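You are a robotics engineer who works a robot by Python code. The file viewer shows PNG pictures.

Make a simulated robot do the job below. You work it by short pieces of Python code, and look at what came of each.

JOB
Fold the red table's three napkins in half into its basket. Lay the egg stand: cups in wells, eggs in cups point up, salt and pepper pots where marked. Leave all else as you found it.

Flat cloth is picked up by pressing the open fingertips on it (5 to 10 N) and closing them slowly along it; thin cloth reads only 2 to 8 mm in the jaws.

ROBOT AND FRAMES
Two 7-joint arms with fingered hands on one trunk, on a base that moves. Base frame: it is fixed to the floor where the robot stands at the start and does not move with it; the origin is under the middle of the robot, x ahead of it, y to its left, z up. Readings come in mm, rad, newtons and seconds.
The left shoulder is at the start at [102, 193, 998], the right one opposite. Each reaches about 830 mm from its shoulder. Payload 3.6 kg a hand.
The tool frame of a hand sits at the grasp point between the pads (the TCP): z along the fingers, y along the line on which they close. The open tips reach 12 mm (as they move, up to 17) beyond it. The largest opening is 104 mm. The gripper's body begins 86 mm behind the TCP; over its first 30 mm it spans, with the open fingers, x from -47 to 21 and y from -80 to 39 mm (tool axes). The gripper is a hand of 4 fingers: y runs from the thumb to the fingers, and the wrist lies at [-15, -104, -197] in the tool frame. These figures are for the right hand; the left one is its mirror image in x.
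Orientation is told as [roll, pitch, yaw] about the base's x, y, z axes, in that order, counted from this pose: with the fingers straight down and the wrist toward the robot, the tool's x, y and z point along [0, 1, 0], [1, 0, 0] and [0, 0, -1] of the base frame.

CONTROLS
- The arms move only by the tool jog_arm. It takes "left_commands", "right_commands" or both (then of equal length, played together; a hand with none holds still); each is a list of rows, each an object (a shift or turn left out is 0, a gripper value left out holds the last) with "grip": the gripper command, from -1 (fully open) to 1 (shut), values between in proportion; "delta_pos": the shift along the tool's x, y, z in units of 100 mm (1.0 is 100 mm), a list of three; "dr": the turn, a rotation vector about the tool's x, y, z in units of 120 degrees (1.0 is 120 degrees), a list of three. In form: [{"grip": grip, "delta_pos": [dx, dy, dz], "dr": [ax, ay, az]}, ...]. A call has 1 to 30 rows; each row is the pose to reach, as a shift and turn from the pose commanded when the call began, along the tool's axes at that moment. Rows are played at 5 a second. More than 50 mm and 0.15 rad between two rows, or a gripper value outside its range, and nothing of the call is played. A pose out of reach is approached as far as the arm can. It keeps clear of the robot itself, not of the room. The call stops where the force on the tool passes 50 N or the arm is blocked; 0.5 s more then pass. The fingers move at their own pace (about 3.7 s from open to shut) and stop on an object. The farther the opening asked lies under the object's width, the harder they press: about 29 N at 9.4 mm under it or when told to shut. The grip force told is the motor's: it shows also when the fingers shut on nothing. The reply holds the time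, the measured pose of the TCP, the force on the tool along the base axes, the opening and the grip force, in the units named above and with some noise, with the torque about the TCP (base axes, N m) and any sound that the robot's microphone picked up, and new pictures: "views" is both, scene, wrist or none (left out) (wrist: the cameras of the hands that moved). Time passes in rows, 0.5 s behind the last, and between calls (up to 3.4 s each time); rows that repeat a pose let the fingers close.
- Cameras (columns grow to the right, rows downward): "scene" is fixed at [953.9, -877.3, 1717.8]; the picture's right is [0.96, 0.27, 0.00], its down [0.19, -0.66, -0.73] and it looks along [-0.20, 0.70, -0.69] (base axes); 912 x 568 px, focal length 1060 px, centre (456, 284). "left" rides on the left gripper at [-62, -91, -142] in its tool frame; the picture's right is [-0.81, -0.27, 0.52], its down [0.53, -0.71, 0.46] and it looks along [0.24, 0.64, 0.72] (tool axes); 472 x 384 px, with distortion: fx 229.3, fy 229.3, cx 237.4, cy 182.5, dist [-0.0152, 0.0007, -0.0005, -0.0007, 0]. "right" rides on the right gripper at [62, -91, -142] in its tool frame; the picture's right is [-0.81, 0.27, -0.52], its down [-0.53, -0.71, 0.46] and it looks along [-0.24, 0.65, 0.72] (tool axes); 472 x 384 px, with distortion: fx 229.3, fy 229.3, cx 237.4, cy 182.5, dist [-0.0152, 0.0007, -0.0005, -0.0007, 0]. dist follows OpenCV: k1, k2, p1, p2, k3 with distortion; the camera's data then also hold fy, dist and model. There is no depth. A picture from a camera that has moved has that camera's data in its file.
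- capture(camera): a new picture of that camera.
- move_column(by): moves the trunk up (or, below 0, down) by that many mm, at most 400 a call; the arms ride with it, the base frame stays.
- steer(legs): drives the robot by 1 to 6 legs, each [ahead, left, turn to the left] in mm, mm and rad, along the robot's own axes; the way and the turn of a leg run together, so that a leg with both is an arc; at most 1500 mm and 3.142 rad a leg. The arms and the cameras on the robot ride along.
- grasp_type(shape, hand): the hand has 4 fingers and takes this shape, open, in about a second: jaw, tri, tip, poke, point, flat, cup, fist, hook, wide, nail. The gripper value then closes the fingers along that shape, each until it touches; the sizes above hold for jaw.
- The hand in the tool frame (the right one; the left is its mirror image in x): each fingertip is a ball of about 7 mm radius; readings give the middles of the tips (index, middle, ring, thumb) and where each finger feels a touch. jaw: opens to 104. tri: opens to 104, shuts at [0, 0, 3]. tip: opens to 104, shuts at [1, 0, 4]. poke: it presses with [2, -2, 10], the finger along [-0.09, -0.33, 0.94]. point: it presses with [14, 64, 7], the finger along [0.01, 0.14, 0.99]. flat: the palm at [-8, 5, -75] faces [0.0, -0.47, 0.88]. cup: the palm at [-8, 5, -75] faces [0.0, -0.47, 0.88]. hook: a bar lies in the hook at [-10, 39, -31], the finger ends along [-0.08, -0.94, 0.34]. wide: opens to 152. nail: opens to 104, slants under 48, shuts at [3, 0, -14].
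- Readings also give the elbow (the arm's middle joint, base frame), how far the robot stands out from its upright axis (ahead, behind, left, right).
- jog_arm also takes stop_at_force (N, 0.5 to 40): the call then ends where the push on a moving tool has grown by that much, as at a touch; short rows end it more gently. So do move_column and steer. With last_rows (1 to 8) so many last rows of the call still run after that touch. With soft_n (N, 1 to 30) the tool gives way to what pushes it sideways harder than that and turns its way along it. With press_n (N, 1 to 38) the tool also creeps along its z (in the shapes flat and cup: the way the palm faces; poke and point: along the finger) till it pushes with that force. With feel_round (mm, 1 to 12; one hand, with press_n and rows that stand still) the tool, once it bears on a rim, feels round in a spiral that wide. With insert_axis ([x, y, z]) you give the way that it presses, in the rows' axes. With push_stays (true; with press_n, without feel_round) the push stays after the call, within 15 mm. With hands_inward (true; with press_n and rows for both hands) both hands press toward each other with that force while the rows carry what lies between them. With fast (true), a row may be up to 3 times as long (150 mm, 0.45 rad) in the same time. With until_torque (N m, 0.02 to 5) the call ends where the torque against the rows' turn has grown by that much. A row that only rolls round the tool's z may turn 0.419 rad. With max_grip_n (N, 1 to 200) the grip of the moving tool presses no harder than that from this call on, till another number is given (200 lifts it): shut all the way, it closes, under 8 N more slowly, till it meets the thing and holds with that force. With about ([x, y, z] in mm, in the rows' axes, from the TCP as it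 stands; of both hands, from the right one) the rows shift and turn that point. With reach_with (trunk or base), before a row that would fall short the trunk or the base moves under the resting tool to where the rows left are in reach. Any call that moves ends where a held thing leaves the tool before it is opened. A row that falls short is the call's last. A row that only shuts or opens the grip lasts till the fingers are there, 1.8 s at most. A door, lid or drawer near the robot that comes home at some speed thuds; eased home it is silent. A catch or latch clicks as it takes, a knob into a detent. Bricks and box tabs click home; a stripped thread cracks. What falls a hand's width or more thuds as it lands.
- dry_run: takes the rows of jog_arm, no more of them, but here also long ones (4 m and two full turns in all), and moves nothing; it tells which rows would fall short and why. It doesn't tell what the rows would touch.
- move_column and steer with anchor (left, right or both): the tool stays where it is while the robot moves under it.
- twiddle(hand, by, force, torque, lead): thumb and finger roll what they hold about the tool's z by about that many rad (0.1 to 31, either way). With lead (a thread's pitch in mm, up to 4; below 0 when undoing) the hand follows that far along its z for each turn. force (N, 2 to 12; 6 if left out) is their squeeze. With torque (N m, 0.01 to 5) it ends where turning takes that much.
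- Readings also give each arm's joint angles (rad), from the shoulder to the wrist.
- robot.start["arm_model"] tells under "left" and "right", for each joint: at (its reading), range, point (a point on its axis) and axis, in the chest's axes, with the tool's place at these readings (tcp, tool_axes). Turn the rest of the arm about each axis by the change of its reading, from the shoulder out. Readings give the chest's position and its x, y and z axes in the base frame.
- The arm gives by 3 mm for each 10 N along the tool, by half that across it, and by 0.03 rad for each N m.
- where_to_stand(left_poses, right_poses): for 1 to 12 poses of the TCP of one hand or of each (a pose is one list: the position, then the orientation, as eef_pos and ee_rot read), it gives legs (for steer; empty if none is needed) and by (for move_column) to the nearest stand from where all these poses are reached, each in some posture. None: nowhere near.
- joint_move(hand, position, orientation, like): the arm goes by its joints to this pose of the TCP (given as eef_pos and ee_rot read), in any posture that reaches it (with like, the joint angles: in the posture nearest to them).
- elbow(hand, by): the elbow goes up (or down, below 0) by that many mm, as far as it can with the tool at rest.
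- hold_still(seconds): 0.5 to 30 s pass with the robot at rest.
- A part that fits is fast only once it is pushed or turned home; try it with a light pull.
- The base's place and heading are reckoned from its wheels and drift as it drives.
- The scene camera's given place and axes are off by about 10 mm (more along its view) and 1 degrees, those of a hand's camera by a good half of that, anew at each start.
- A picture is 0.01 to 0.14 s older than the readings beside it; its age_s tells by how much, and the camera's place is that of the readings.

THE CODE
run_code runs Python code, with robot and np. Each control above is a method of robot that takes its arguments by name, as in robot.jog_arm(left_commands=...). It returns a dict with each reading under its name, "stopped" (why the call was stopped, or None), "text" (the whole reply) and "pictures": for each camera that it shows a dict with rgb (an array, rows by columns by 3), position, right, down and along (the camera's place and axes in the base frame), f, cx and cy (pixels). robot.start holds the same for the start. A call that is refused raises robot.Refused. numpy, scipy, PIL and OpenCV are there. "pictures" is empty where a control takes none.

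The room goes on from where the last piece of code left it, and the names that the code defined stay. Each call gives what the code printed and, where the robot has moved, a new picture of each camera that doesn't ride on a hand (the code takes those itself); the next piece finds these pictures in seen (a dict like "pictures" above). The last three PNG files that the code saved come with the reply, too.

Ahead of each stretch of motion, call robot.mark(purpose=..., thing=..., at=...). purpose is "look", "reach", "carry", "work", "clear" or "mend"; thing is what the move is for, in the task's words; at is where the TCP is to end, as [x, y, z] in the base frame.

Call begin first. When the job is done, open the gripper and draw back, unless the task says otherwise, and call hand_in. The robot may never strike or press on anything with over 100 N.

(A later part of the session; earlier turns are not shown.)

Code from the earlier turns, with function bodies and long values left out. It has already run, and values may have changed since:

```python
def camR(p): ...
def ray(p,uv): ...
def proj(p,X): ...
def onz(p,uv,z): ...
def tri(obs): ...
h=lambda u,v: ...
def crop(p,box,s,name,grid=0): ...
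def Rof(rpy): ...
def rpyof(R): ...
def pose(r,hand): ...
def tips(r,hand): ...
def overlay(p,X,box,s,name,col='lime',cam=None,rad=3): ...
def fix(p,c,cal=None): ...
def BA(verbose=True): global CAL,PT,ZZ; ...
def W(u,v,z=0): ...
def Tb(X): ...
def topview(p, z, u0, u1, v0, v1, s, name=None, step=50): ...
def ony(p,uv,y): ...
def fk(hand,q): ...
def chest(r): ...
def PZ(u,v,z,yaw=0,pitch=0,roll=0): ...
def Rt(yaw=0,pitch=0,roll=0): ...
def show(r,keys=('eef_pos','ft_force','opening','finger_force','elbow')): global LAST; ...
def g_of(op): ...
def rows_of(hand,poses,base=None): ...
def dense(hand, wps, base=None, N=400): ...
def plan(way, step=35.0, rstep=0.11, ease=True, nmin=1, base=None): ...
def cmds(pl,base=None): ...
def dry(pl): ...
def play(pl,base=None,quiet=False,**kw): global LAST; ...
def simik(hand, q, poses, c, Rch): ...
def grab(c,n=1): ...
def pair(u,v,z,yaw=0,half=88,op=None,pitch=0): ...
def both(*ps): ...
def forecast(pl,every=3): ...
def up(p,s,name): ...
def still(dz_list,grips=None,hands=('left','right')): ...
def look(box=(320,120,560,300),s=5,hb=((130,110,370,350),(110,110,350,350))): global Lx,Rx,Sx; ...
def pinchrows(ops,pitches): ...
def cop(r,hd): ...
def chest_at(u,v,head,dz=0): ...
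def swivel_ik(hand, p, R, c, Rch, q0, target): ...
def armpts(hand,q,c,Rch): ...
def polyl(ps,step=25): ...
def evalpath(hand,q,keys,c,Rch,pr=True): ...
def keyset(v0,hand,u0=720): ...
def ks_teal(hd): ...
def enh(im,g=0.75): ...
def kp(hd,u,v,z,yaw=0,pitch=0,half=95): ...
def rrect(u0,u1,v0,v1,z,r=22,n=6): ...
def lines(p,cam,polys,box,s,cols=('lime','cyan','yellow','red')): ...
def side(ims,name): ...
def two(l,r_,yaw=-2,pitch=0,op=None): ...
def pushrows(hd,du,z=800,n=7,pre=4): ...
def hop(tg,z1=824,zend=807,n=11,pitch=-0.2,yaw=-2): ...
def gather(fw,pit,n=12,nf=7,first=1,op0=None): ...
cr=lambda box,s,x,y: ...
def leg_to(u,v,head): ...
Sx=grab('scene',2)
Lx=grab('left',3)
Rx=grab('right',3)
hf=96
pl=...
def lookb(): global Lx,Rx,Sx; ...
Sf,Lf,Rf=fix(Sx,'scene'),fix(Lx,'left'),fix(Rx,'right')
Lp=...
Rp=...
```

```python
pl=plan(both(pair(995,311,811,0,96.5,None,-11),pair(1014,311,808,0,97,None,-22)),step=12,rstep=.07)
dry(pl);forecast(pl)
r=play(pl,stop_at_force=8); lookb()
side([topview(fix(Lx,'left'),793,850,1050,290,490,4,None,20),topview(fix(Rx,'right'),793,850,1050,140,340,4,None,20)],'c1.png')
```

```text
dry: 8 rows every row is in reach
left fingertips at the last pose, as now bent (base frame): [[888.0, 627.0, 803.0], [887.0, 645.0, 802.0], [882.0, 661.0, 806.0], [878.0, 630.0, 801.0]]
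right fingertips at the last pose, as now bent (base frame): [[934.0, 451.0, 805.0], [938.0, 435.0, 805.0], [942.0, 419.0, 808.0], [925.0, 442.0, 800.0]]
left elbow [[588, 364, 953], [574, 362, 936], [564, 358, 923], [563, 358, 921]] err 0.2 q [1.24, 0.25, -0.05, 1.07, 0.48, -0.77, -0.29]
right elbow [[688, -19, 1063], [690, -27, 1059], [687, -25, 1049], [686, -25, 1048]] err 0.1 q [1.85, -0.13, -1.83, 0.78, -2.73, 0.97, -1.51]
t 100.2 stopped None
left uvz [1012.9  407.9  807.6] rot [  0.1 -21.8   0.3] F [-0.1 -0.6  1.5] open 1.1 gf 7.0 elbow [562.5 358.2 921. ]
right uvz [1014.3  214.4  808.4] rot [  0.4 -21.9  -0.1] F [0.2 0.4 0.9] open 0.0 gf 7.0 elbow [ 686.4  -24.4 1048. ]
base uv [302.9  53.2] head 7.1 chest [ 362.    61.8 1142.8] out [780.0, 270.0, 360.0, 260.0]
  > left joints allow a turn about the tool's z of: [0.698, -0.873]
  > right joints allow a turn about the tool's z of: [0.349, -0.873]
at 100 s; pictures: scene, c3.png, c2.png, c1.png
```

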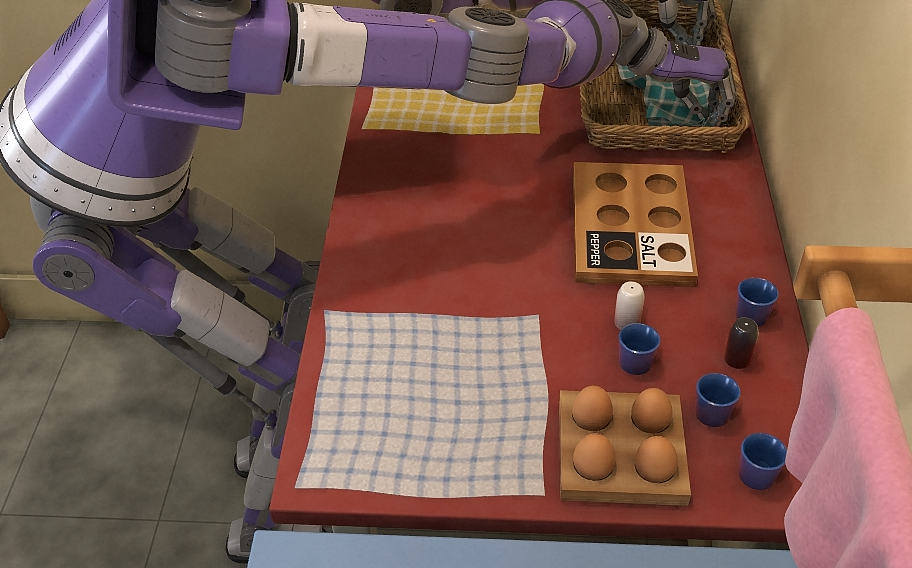

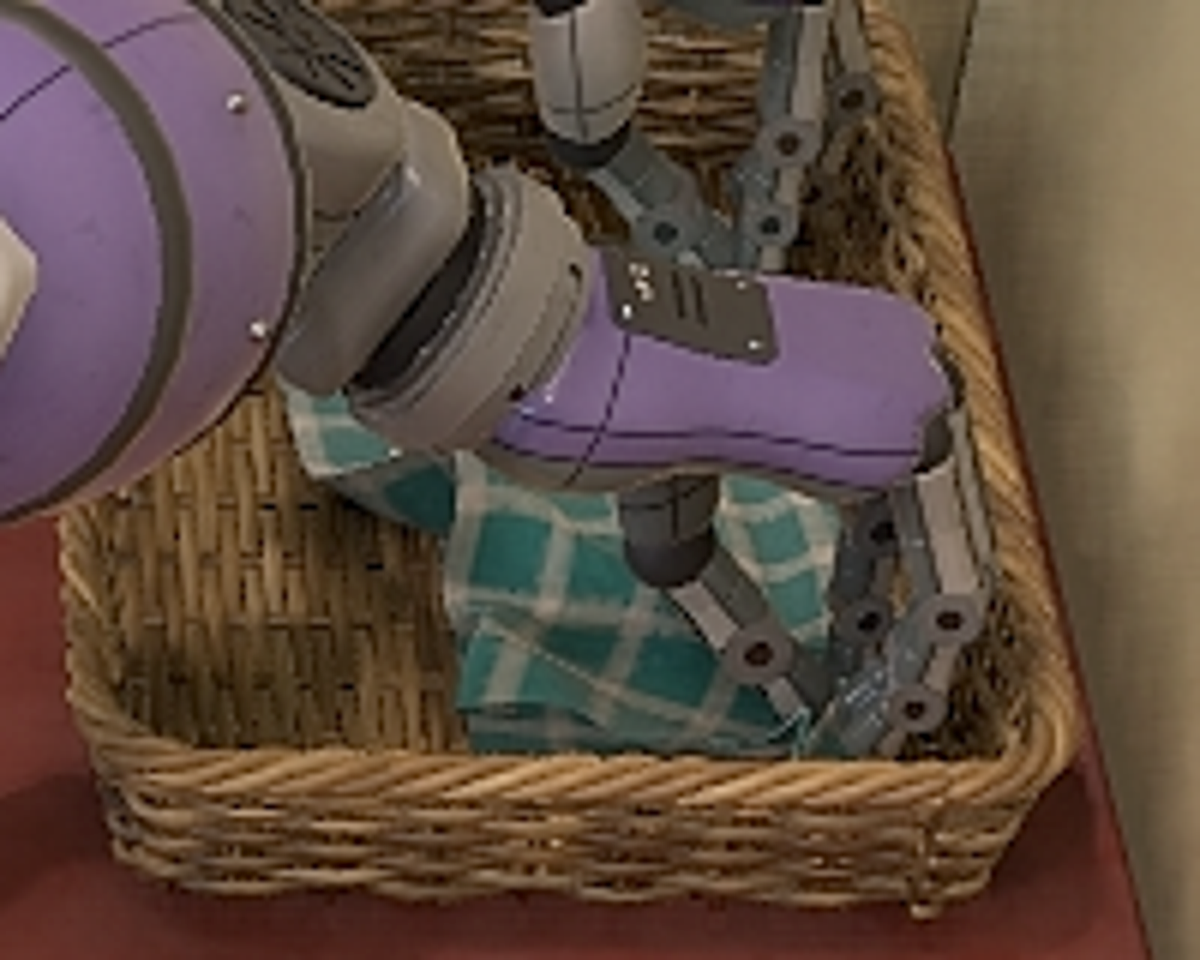

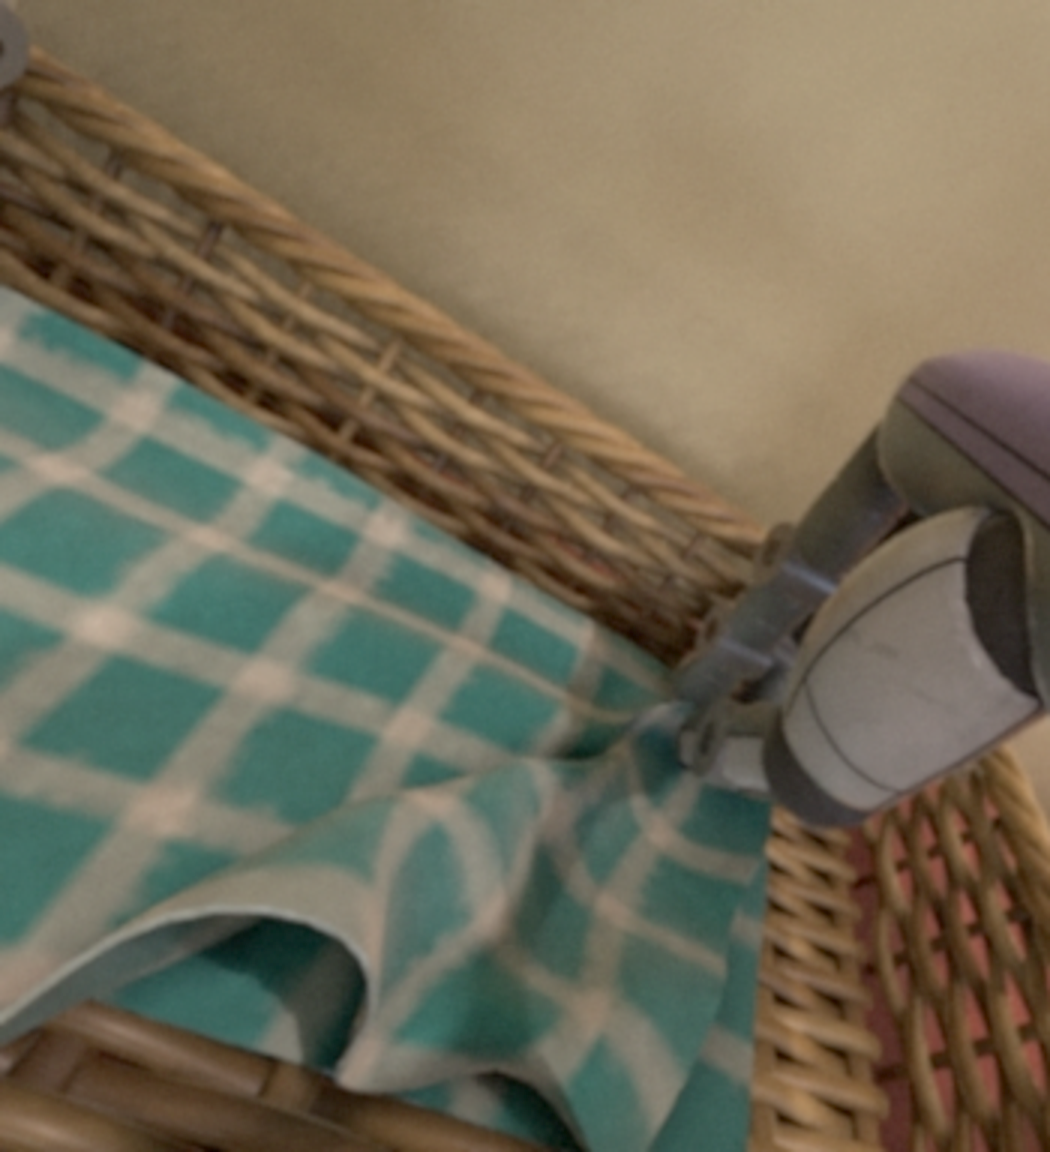

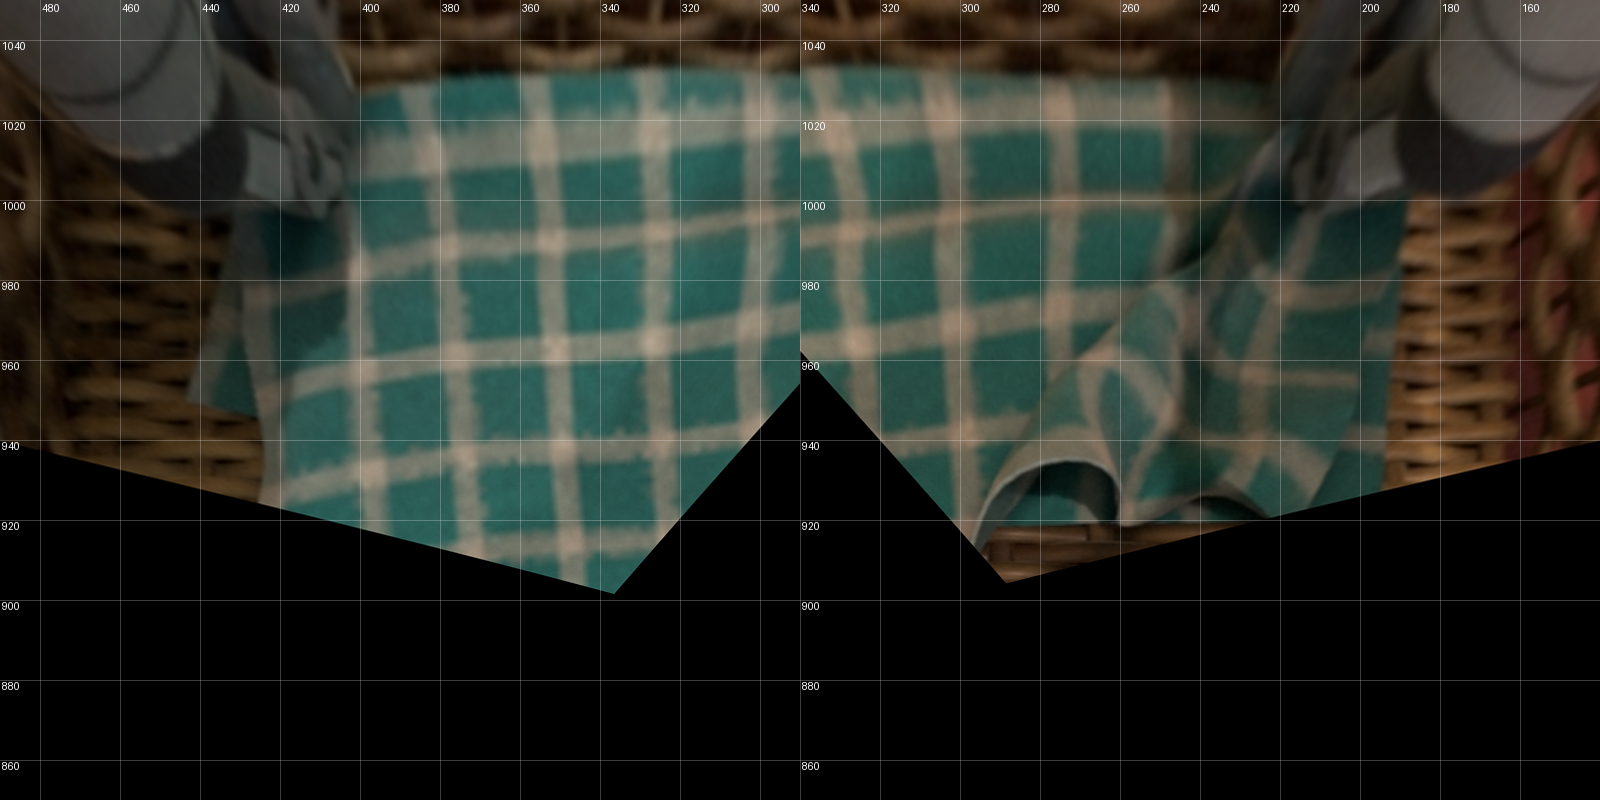

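```python
robot.mark(purpose='mend',thing='teal napkin',at=list(W(788,407,945)))
hf=96.5
pl=plan(both(pair(975,311,865,0,hf,None,-18),pair(900,311,945,0,hf,None,-12),pair(835,311,978,0,hf,None,-10),pair(790,311,962,0,hf,None,-8),pair(786,311,932,0,hf,None,-6)),step=26)
dry(pl);forecast(pl)
r=play(pl); lookb(); enh(crop(Sx,(490,0,690,160),6,None),.85).save('c3.png')
```

```text
dry: 15 rows every row is in reach
left fingertips at the last pose, as now bent (base frame): [[667.0, 574.0, 929.0], [665.0, 591.0, 928.0], [661.0, 608.0, 931.0], [657.0, 578.0, 929.0]]
right fingertips at the last pose, as now bent (base frame): [[710.0, 398.0, 928.0], [714.0, 382.0, 928.0], [720.0, 366.0, 931.0], [700.0, 389.0, 927.0]]
left elbow [[559, 361, 919], [547, 377, 917], [543, 395, 924], [530, 412, 926], [491, 420, 903], [478, 416, 893]] err 0.2 q [0.97, 0.47, 0.16, 2.1, 0.59, -1.79, 0.03]
right elbow [[692, -34, 1057], [708, -66, 1096], [713, -83, 1129], [713, -90, 1153], [713, -85, 1143], [713, -85, 1130]] err 0.2 q [2.1, 0.08, -1.62, 1.81, -2.31, 1.73, -1.33]
t 103.7 stopped None
left uvz [786.6 408.8 931.5] rot [-0.5 -5.8  0. ] F [ 0.2  0.1 -0.4] open 1.1 gf 6.6 elbow [472.4 428.3 899. ]
right uvz [785.7 215.1 930.8] rot [-0.2 -6.1  0.1] F [-0.2 -0.4  0.7] open 0.0 gf 6.8 elbow [ 713.3  -83.3 1139. ]
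base uv [302.9  53.2] head 7.1 chest [ 362.3   61.9 1142.8] out [560.0, 270.0, 420.0, 260.0]
  > left joints allow a turn about the tool's z of: [3.491, -0.698]
  > right joints allow a turn about the tool's z of: [1.396, -1.396]
at 105 s; pictures: scene, c1.png, c2.png, c3.png
```

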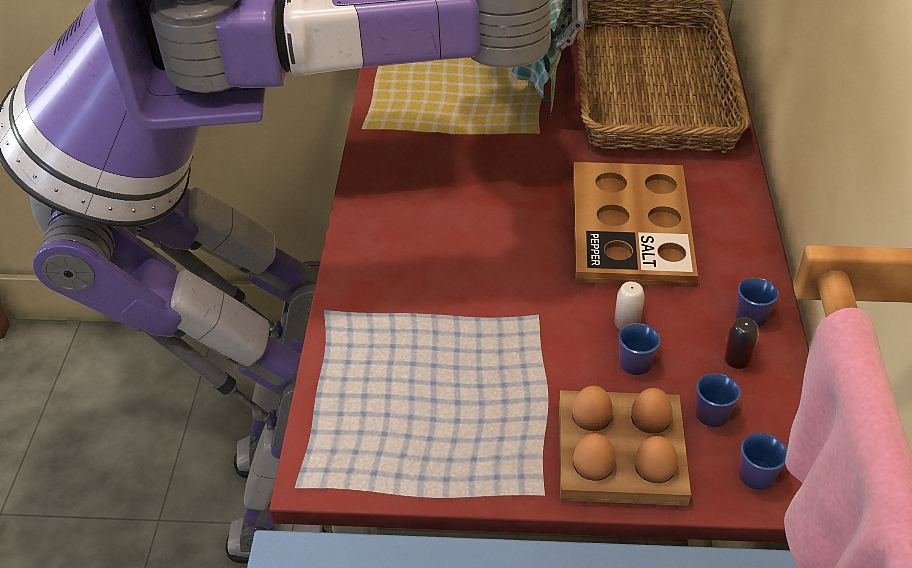

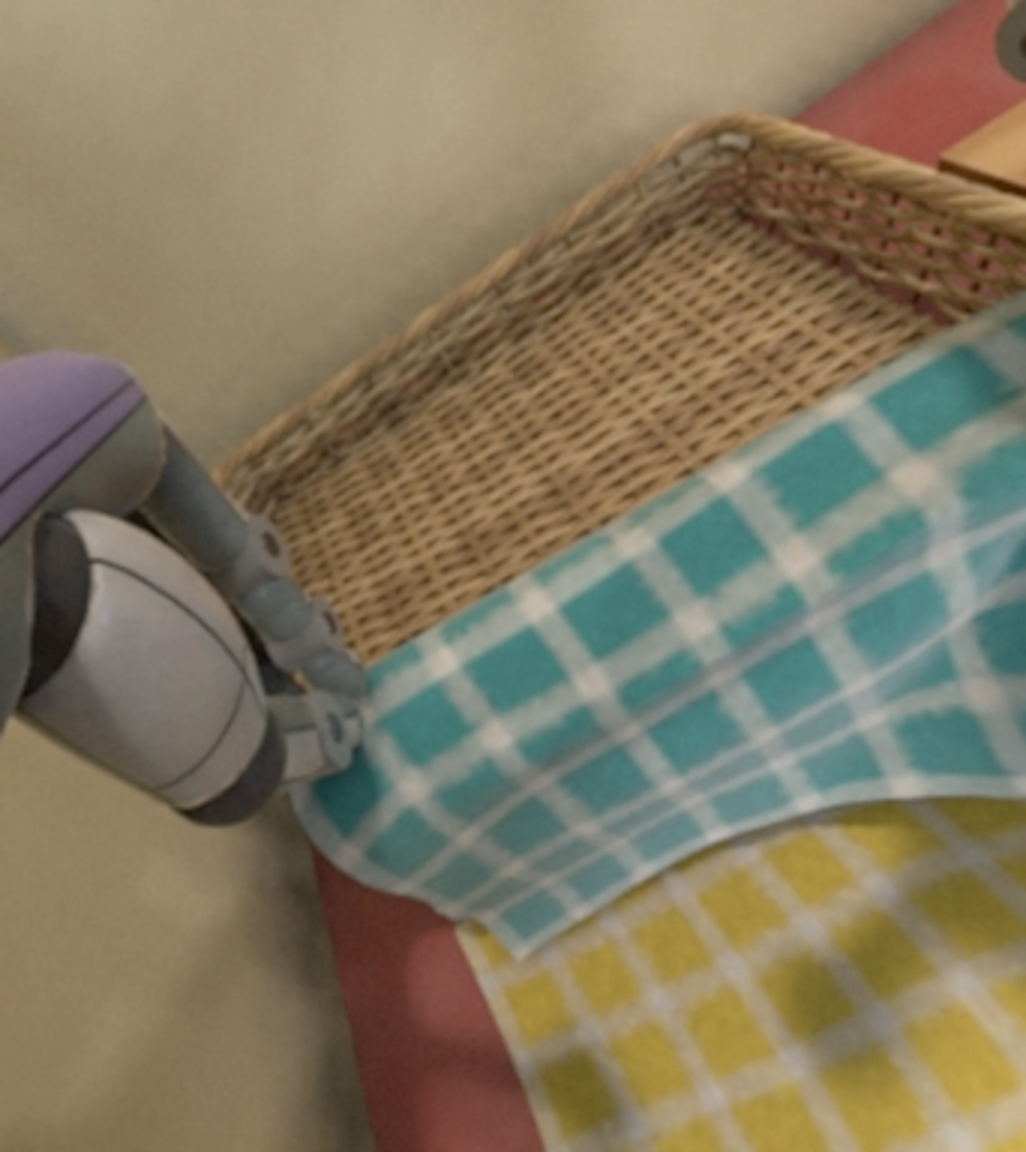

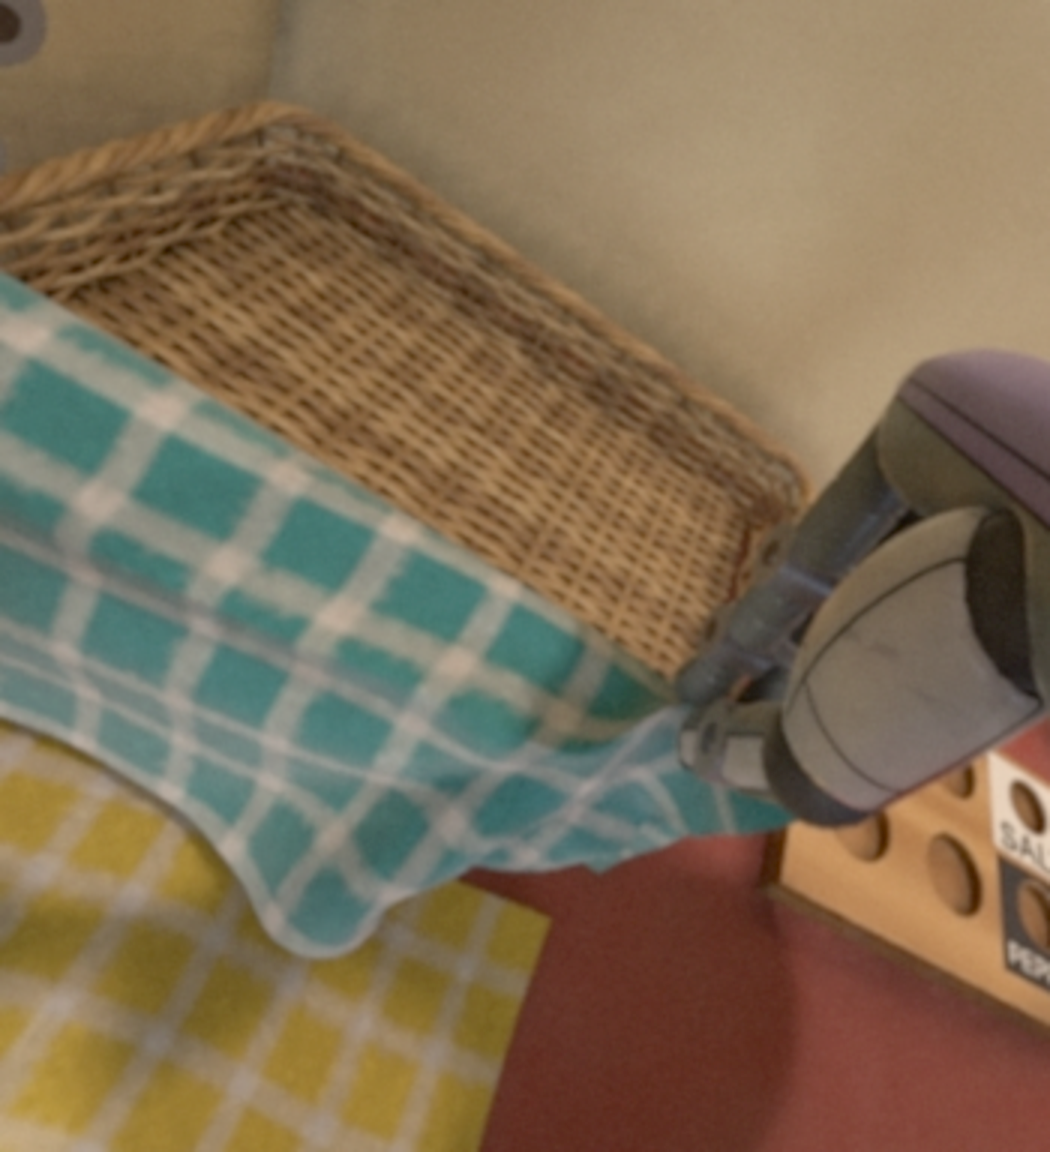

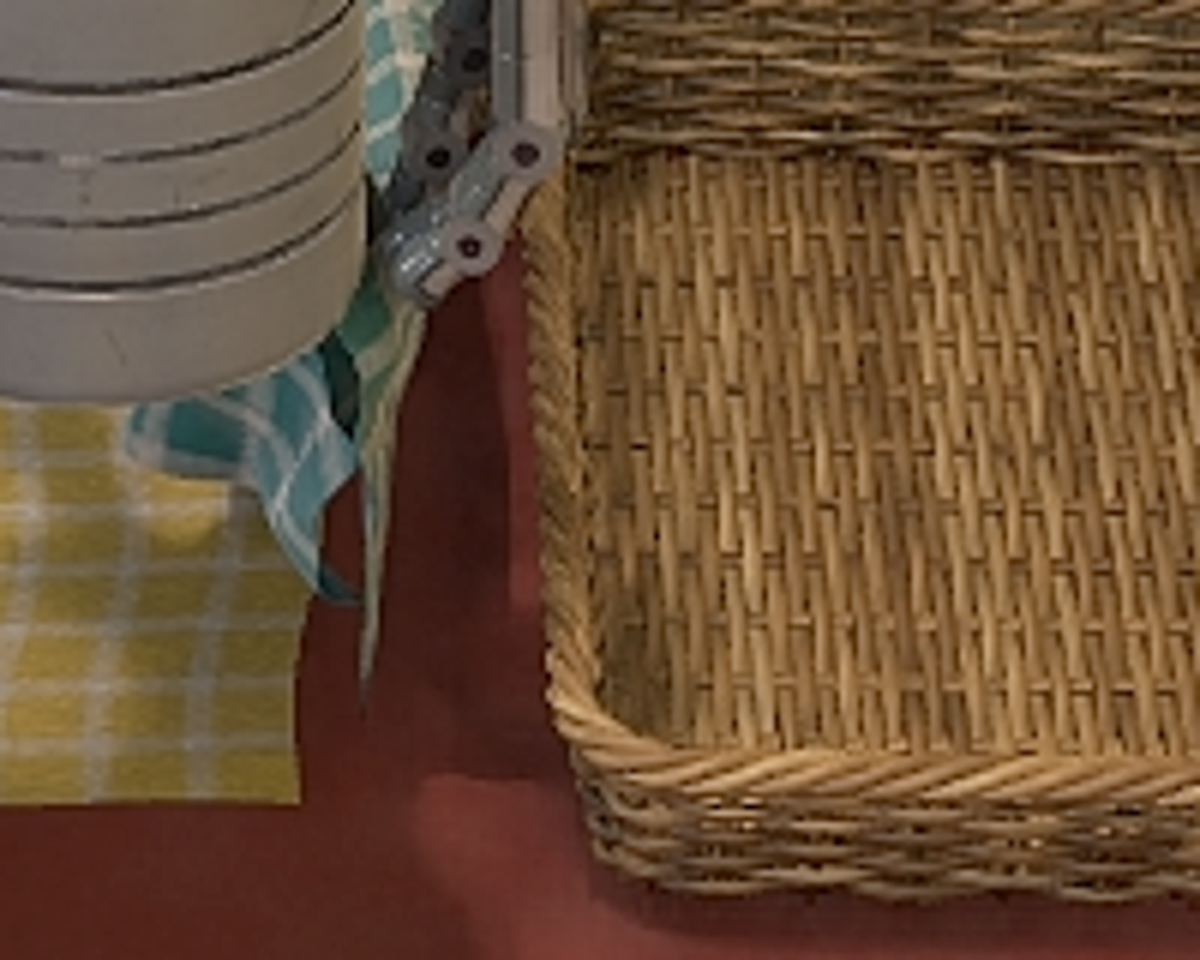

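```python
robot.mark(purpose='work',thing='teal napkin',at=list(W(988,407,808)))
pl=plan(both(pair(850,310,925,0,hf,None,-6),pair(915,310,885,0,hf,None,-6),pair(958,310,842,0,hf,None,-7),pair(990,310,809,0,hf,None,-8)),step=18)
r=play(pl); lookb()
def tvb(z=793,u0=840): side([topview(fix(Lx,'left'),z,u0,1050,290,490,4,None,20),topview(fix(Rx,'right'),z,u0,1050,140,340,4,None,20)],'c1.png')
tvb(); side([enh(crop(Lx,(130,60,472,384),3,None),.7),enh(crop(Rx,(0,60,330,384),3,None),.7)],'c2.png')
```

```text
t 108.2 stopped None
left uvz [990.  406.3 809.7] rot [ 0.3 -8.  -0.2] F [ 0.3 -0.1  0.2] open 1.1 gf 6.9 elbow [578. 371. 944.]
right uvz [989.8 213.  809.7] rot [-0.2 -8.  -0. ] F [-0.1 -0.1  0.9] open 0.0 gf 7.2 elbow [ 691.   -26.5 1059. ]
base uv [302.9  53.2] head 7.1 chest [ 362.3   61.9 1142.1] out [760.0, 270.0, 360.0, 260.0]
  > left joints allow a turn about the tool's z of: [0.698, -0.873]
  > right joints allow a turn about the tool's z of: [0.349, -0.698]
at 108 s; pictures: scene, c3.png, c1.png
```

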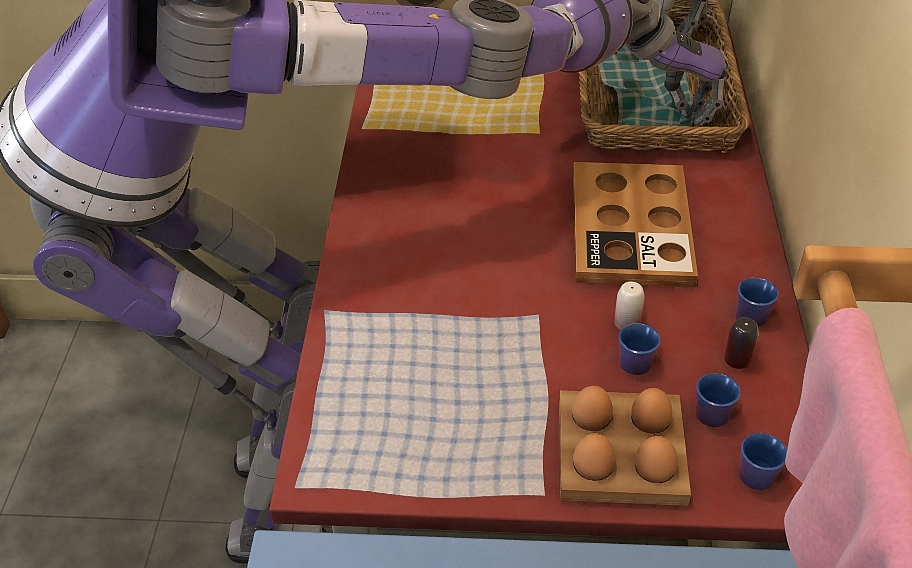

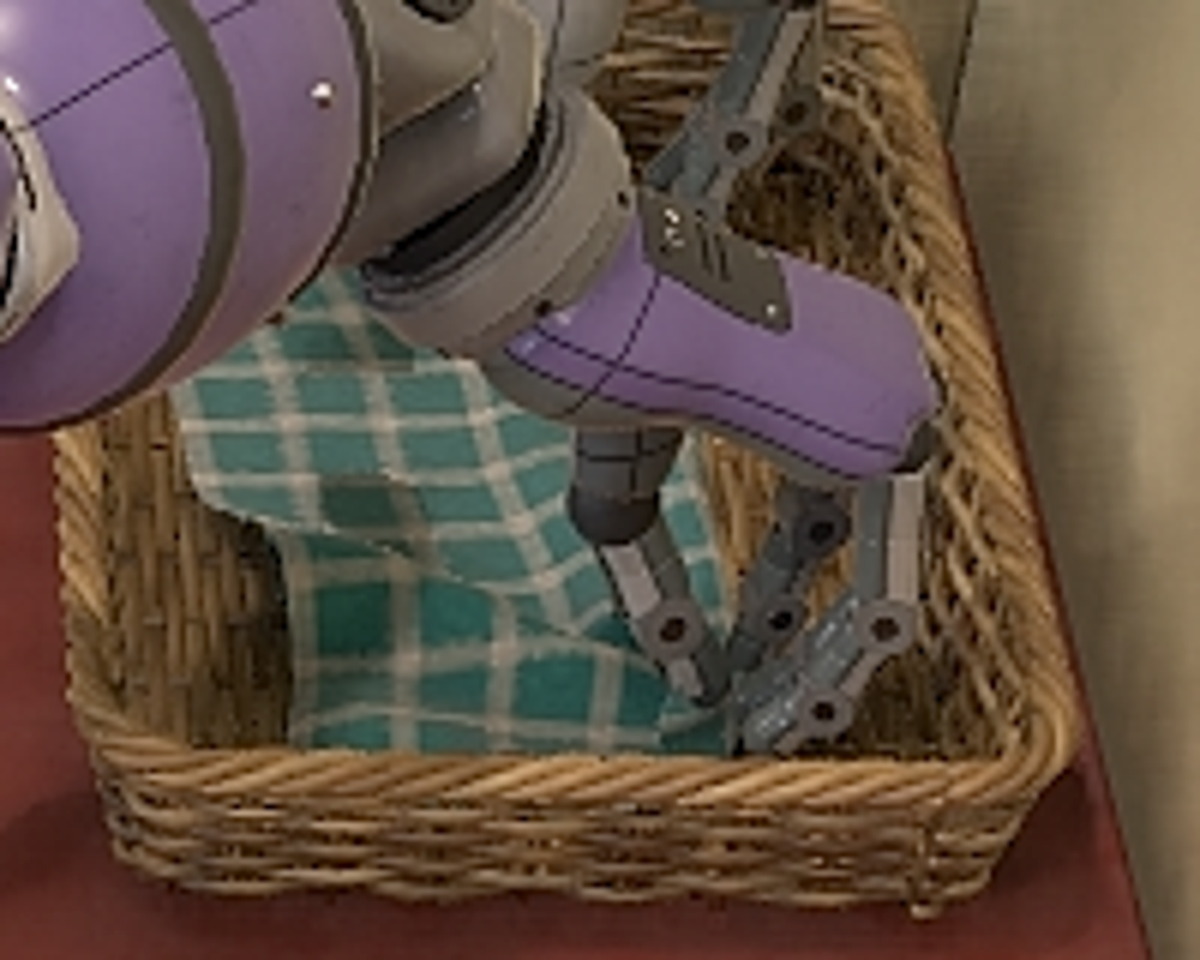

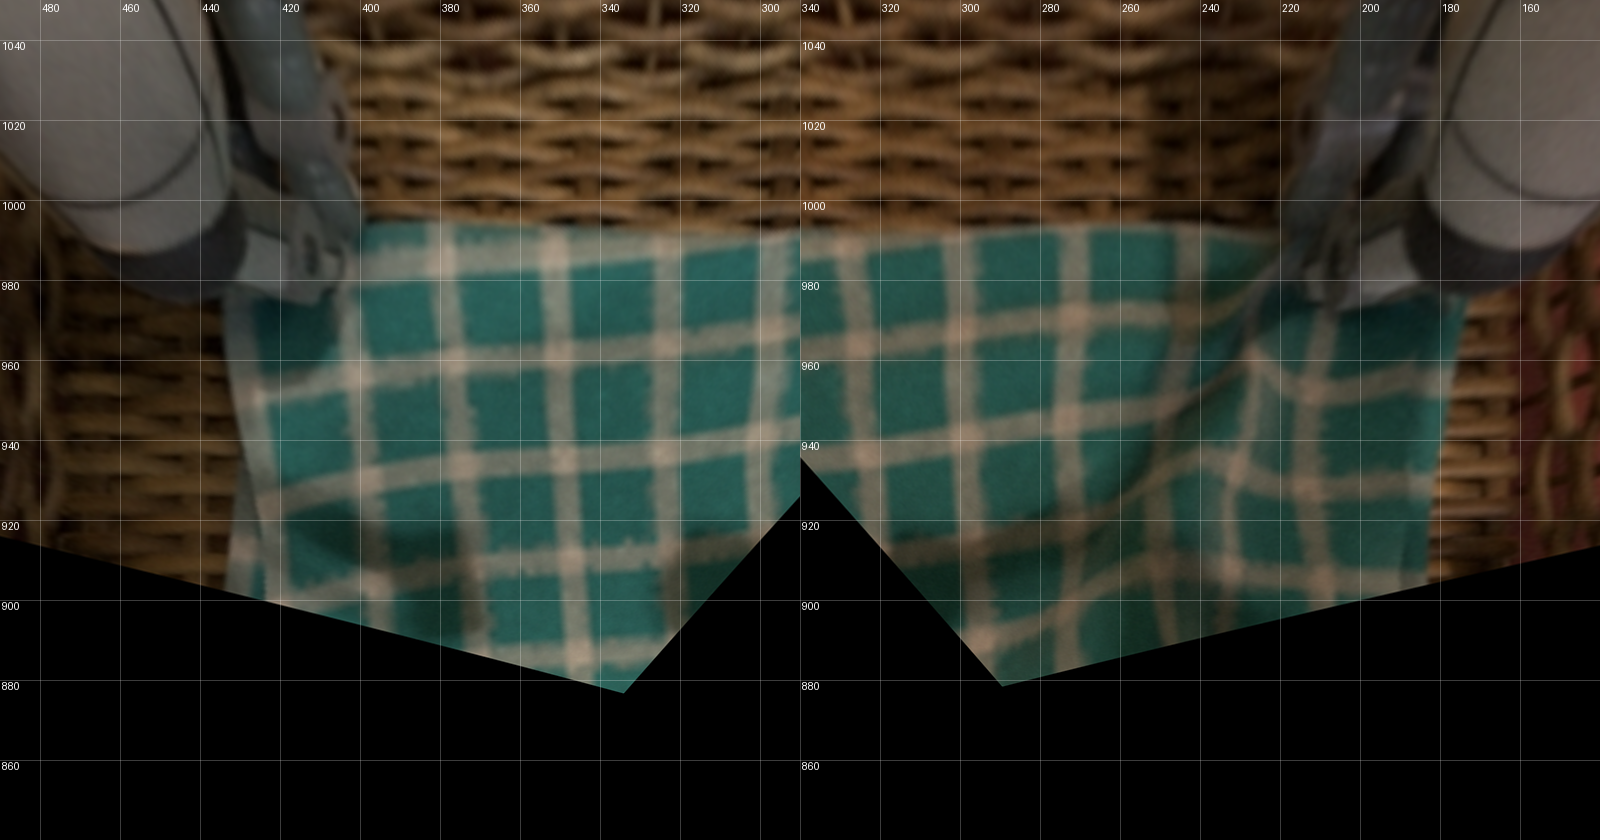

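```python
lookb()
```

```text
at 108 s; pictures: c3.png, c1.png, c2.png
```

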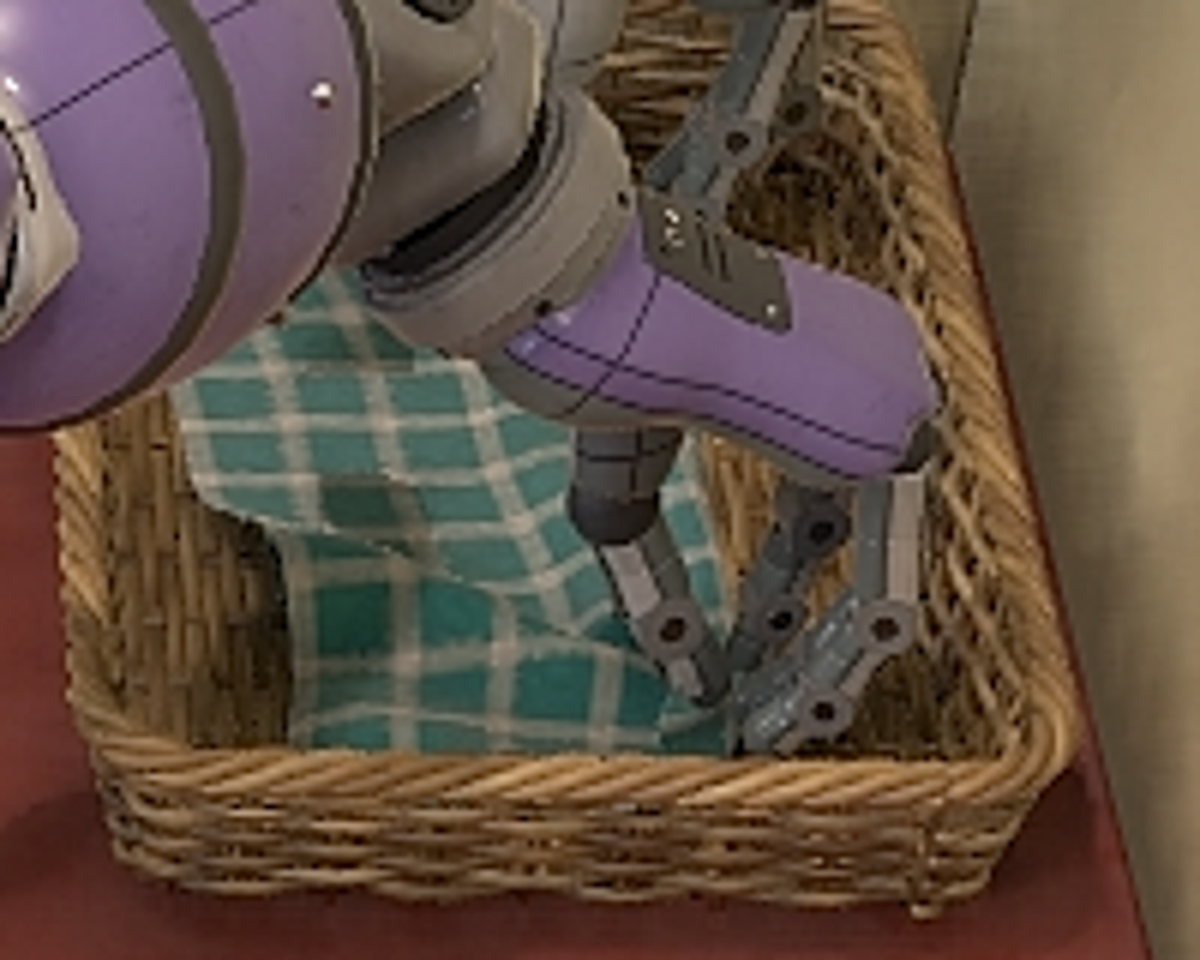

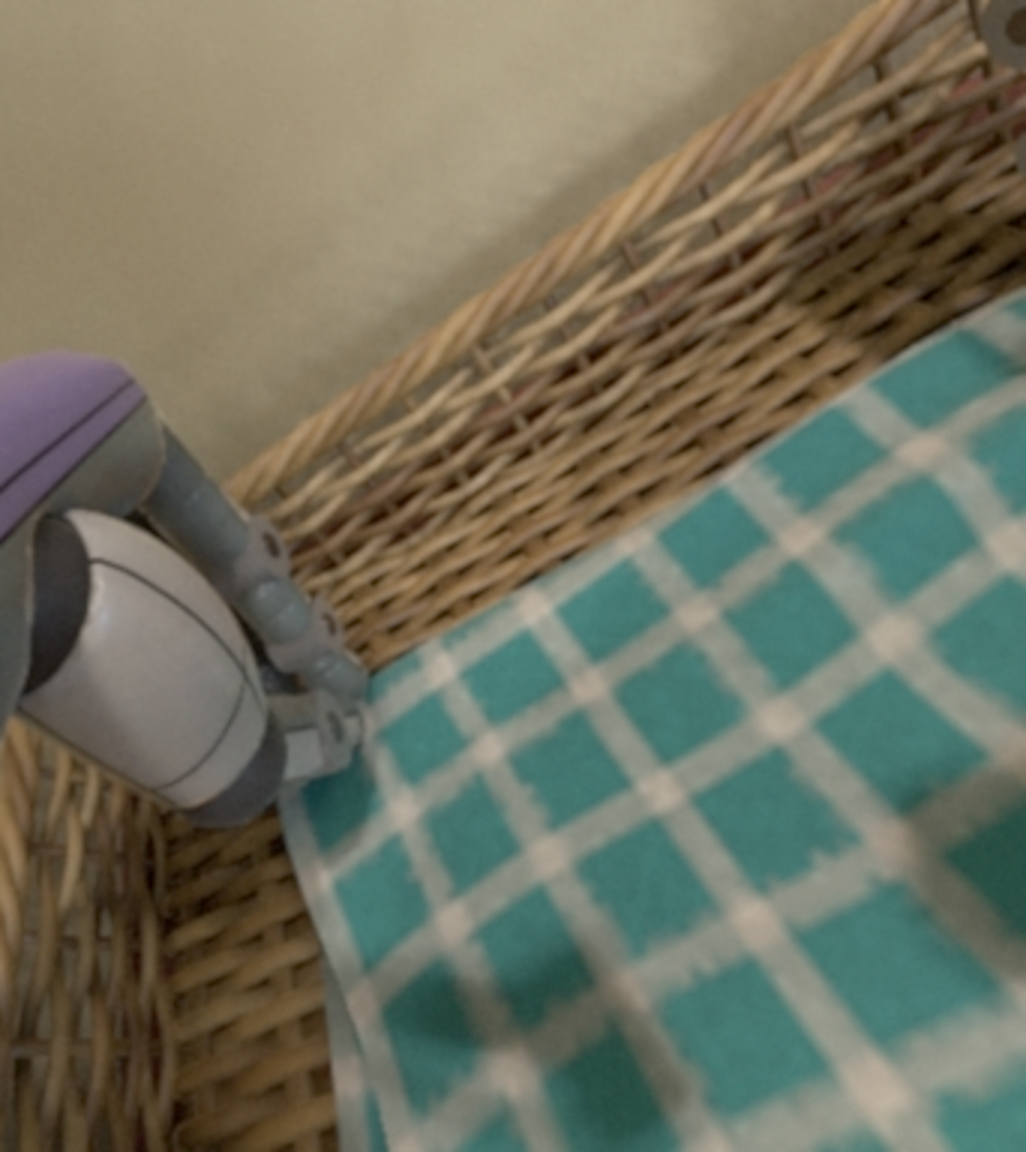

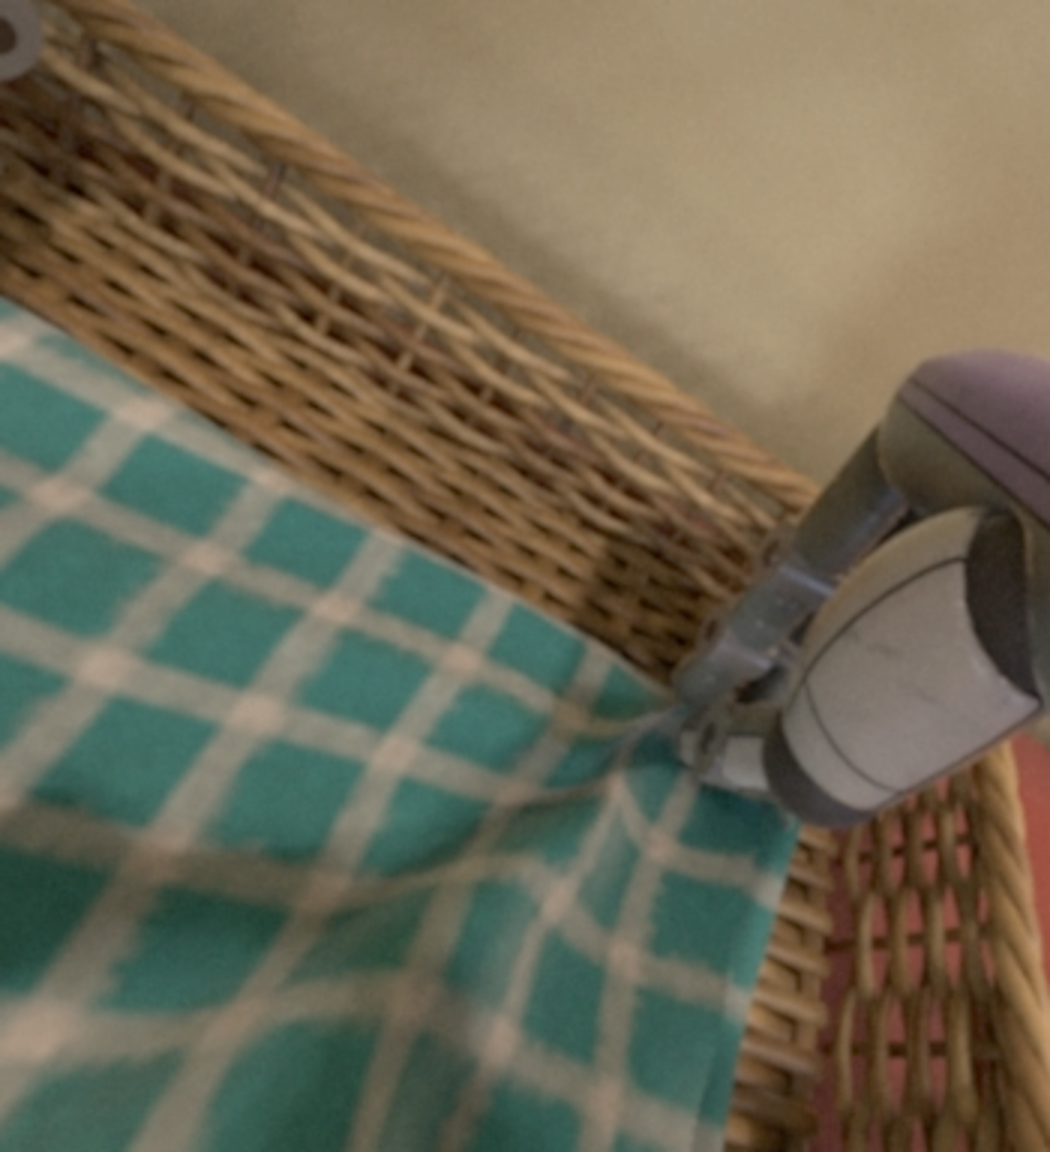

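```python
robot.mark(purpose="clear",thing="teal napkin",at=W(900,310,905).tolist())
g=g_of(28)
def P2(u,v,z,p,op,half=96.6): return pair(u,v,z,0,half,op,p)
w=both(P2(992,309.7,810,-8,28),P2(994,309.7,811,-8,28),P2(994,309.7,814,-8,28),P2(993,309.7,824,-8,28))
pl2=plan(both(P2(988,309.7,850,-8,32),P2(950,309.7,893,-6,40),P2(900,309.7,905,-5,46)),step=30,base={hd:w[hd][-1] for hd in w}) if False else None
```

```text
at 108 s; pictures: none, as the robot has not moved
```

```python
w=both(P2(992,309.7,810,-8,28),P2(994,309.7,810,-8,28),P2(994,309.7,811,-8,28),P2(994,309.7,814,-8,28),P2(993,309.7,824,-8,28),
       P2(990,309.7,842,-8,28),P2(980,309,864,-7.5,30),P2(962,308,883,-7,34),P2(940,307,895,-6.5,38),P2(918,306,900,-6,42),P2(905,305,901,-6,44))
dry(w); forecast(w)
r=play(w)
lookb()
```

```text
dry: 11 rows every row is in reach
left fingertips at the last pose, as now bent (base frame): [[783.0, 596.0, 898.0], [781.0, 613.0, 897.0], [778.0, 629.0, 900.0], [774.0, 600.0, 898.0]]
right fingertips at the last pose, as now bent (base frame): [[828.0, 419.0, 898.0], [832.0, 403.0, 897.0], [838.0, 388.0, 901.0], [818.0, 410.0, 896.0]]
left elbow [[580, 370, 946], [582, 370, 948], [580, 380, 952], [549, 399, 932], [540, 402, 926]] err 0.1 q [1.21, 0.41, -0.08, 1.62, 0.49, -1.5, -0.0]
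right elbow [[690, -25, 1059], [690, -25, 1061], [703, -48, 1088], [712, -82, 1110], [713, -87, 1110]] err 0.1 q [2.04, 0.09, -1.63, 1.4, -2.37, 1.42, -1.62]
t 110.9 stopped None
left uvz [904.8 401.5 900.2] rot [ 0. -6.  0.] F [ 0.5  0.3 -0.2] open 42.7 gf 0.1 elbow [539.3 402.9 925. ]
right uvz [905.7 207.1 901.2] rot [-0.  -6.2 -0.1] F [ 0.2 -0.5  1. ] open 43.5 gf 0.0 elbow [ 713.4  -87.5 1112. ]
base uv [302.9  53.2] head 7.1 chest [ 362.4   61.9 1142.1] out [700.0, 270.0, 380.0, 260.0]
  > left joints allow a turn about the tool's z of: [1.571, -0.873]
  > right joints allow a turn about the tool's z of: [1.047, -1.047]
at 111 s; pictures: scene, c3.png, c1.png, c2.png
```

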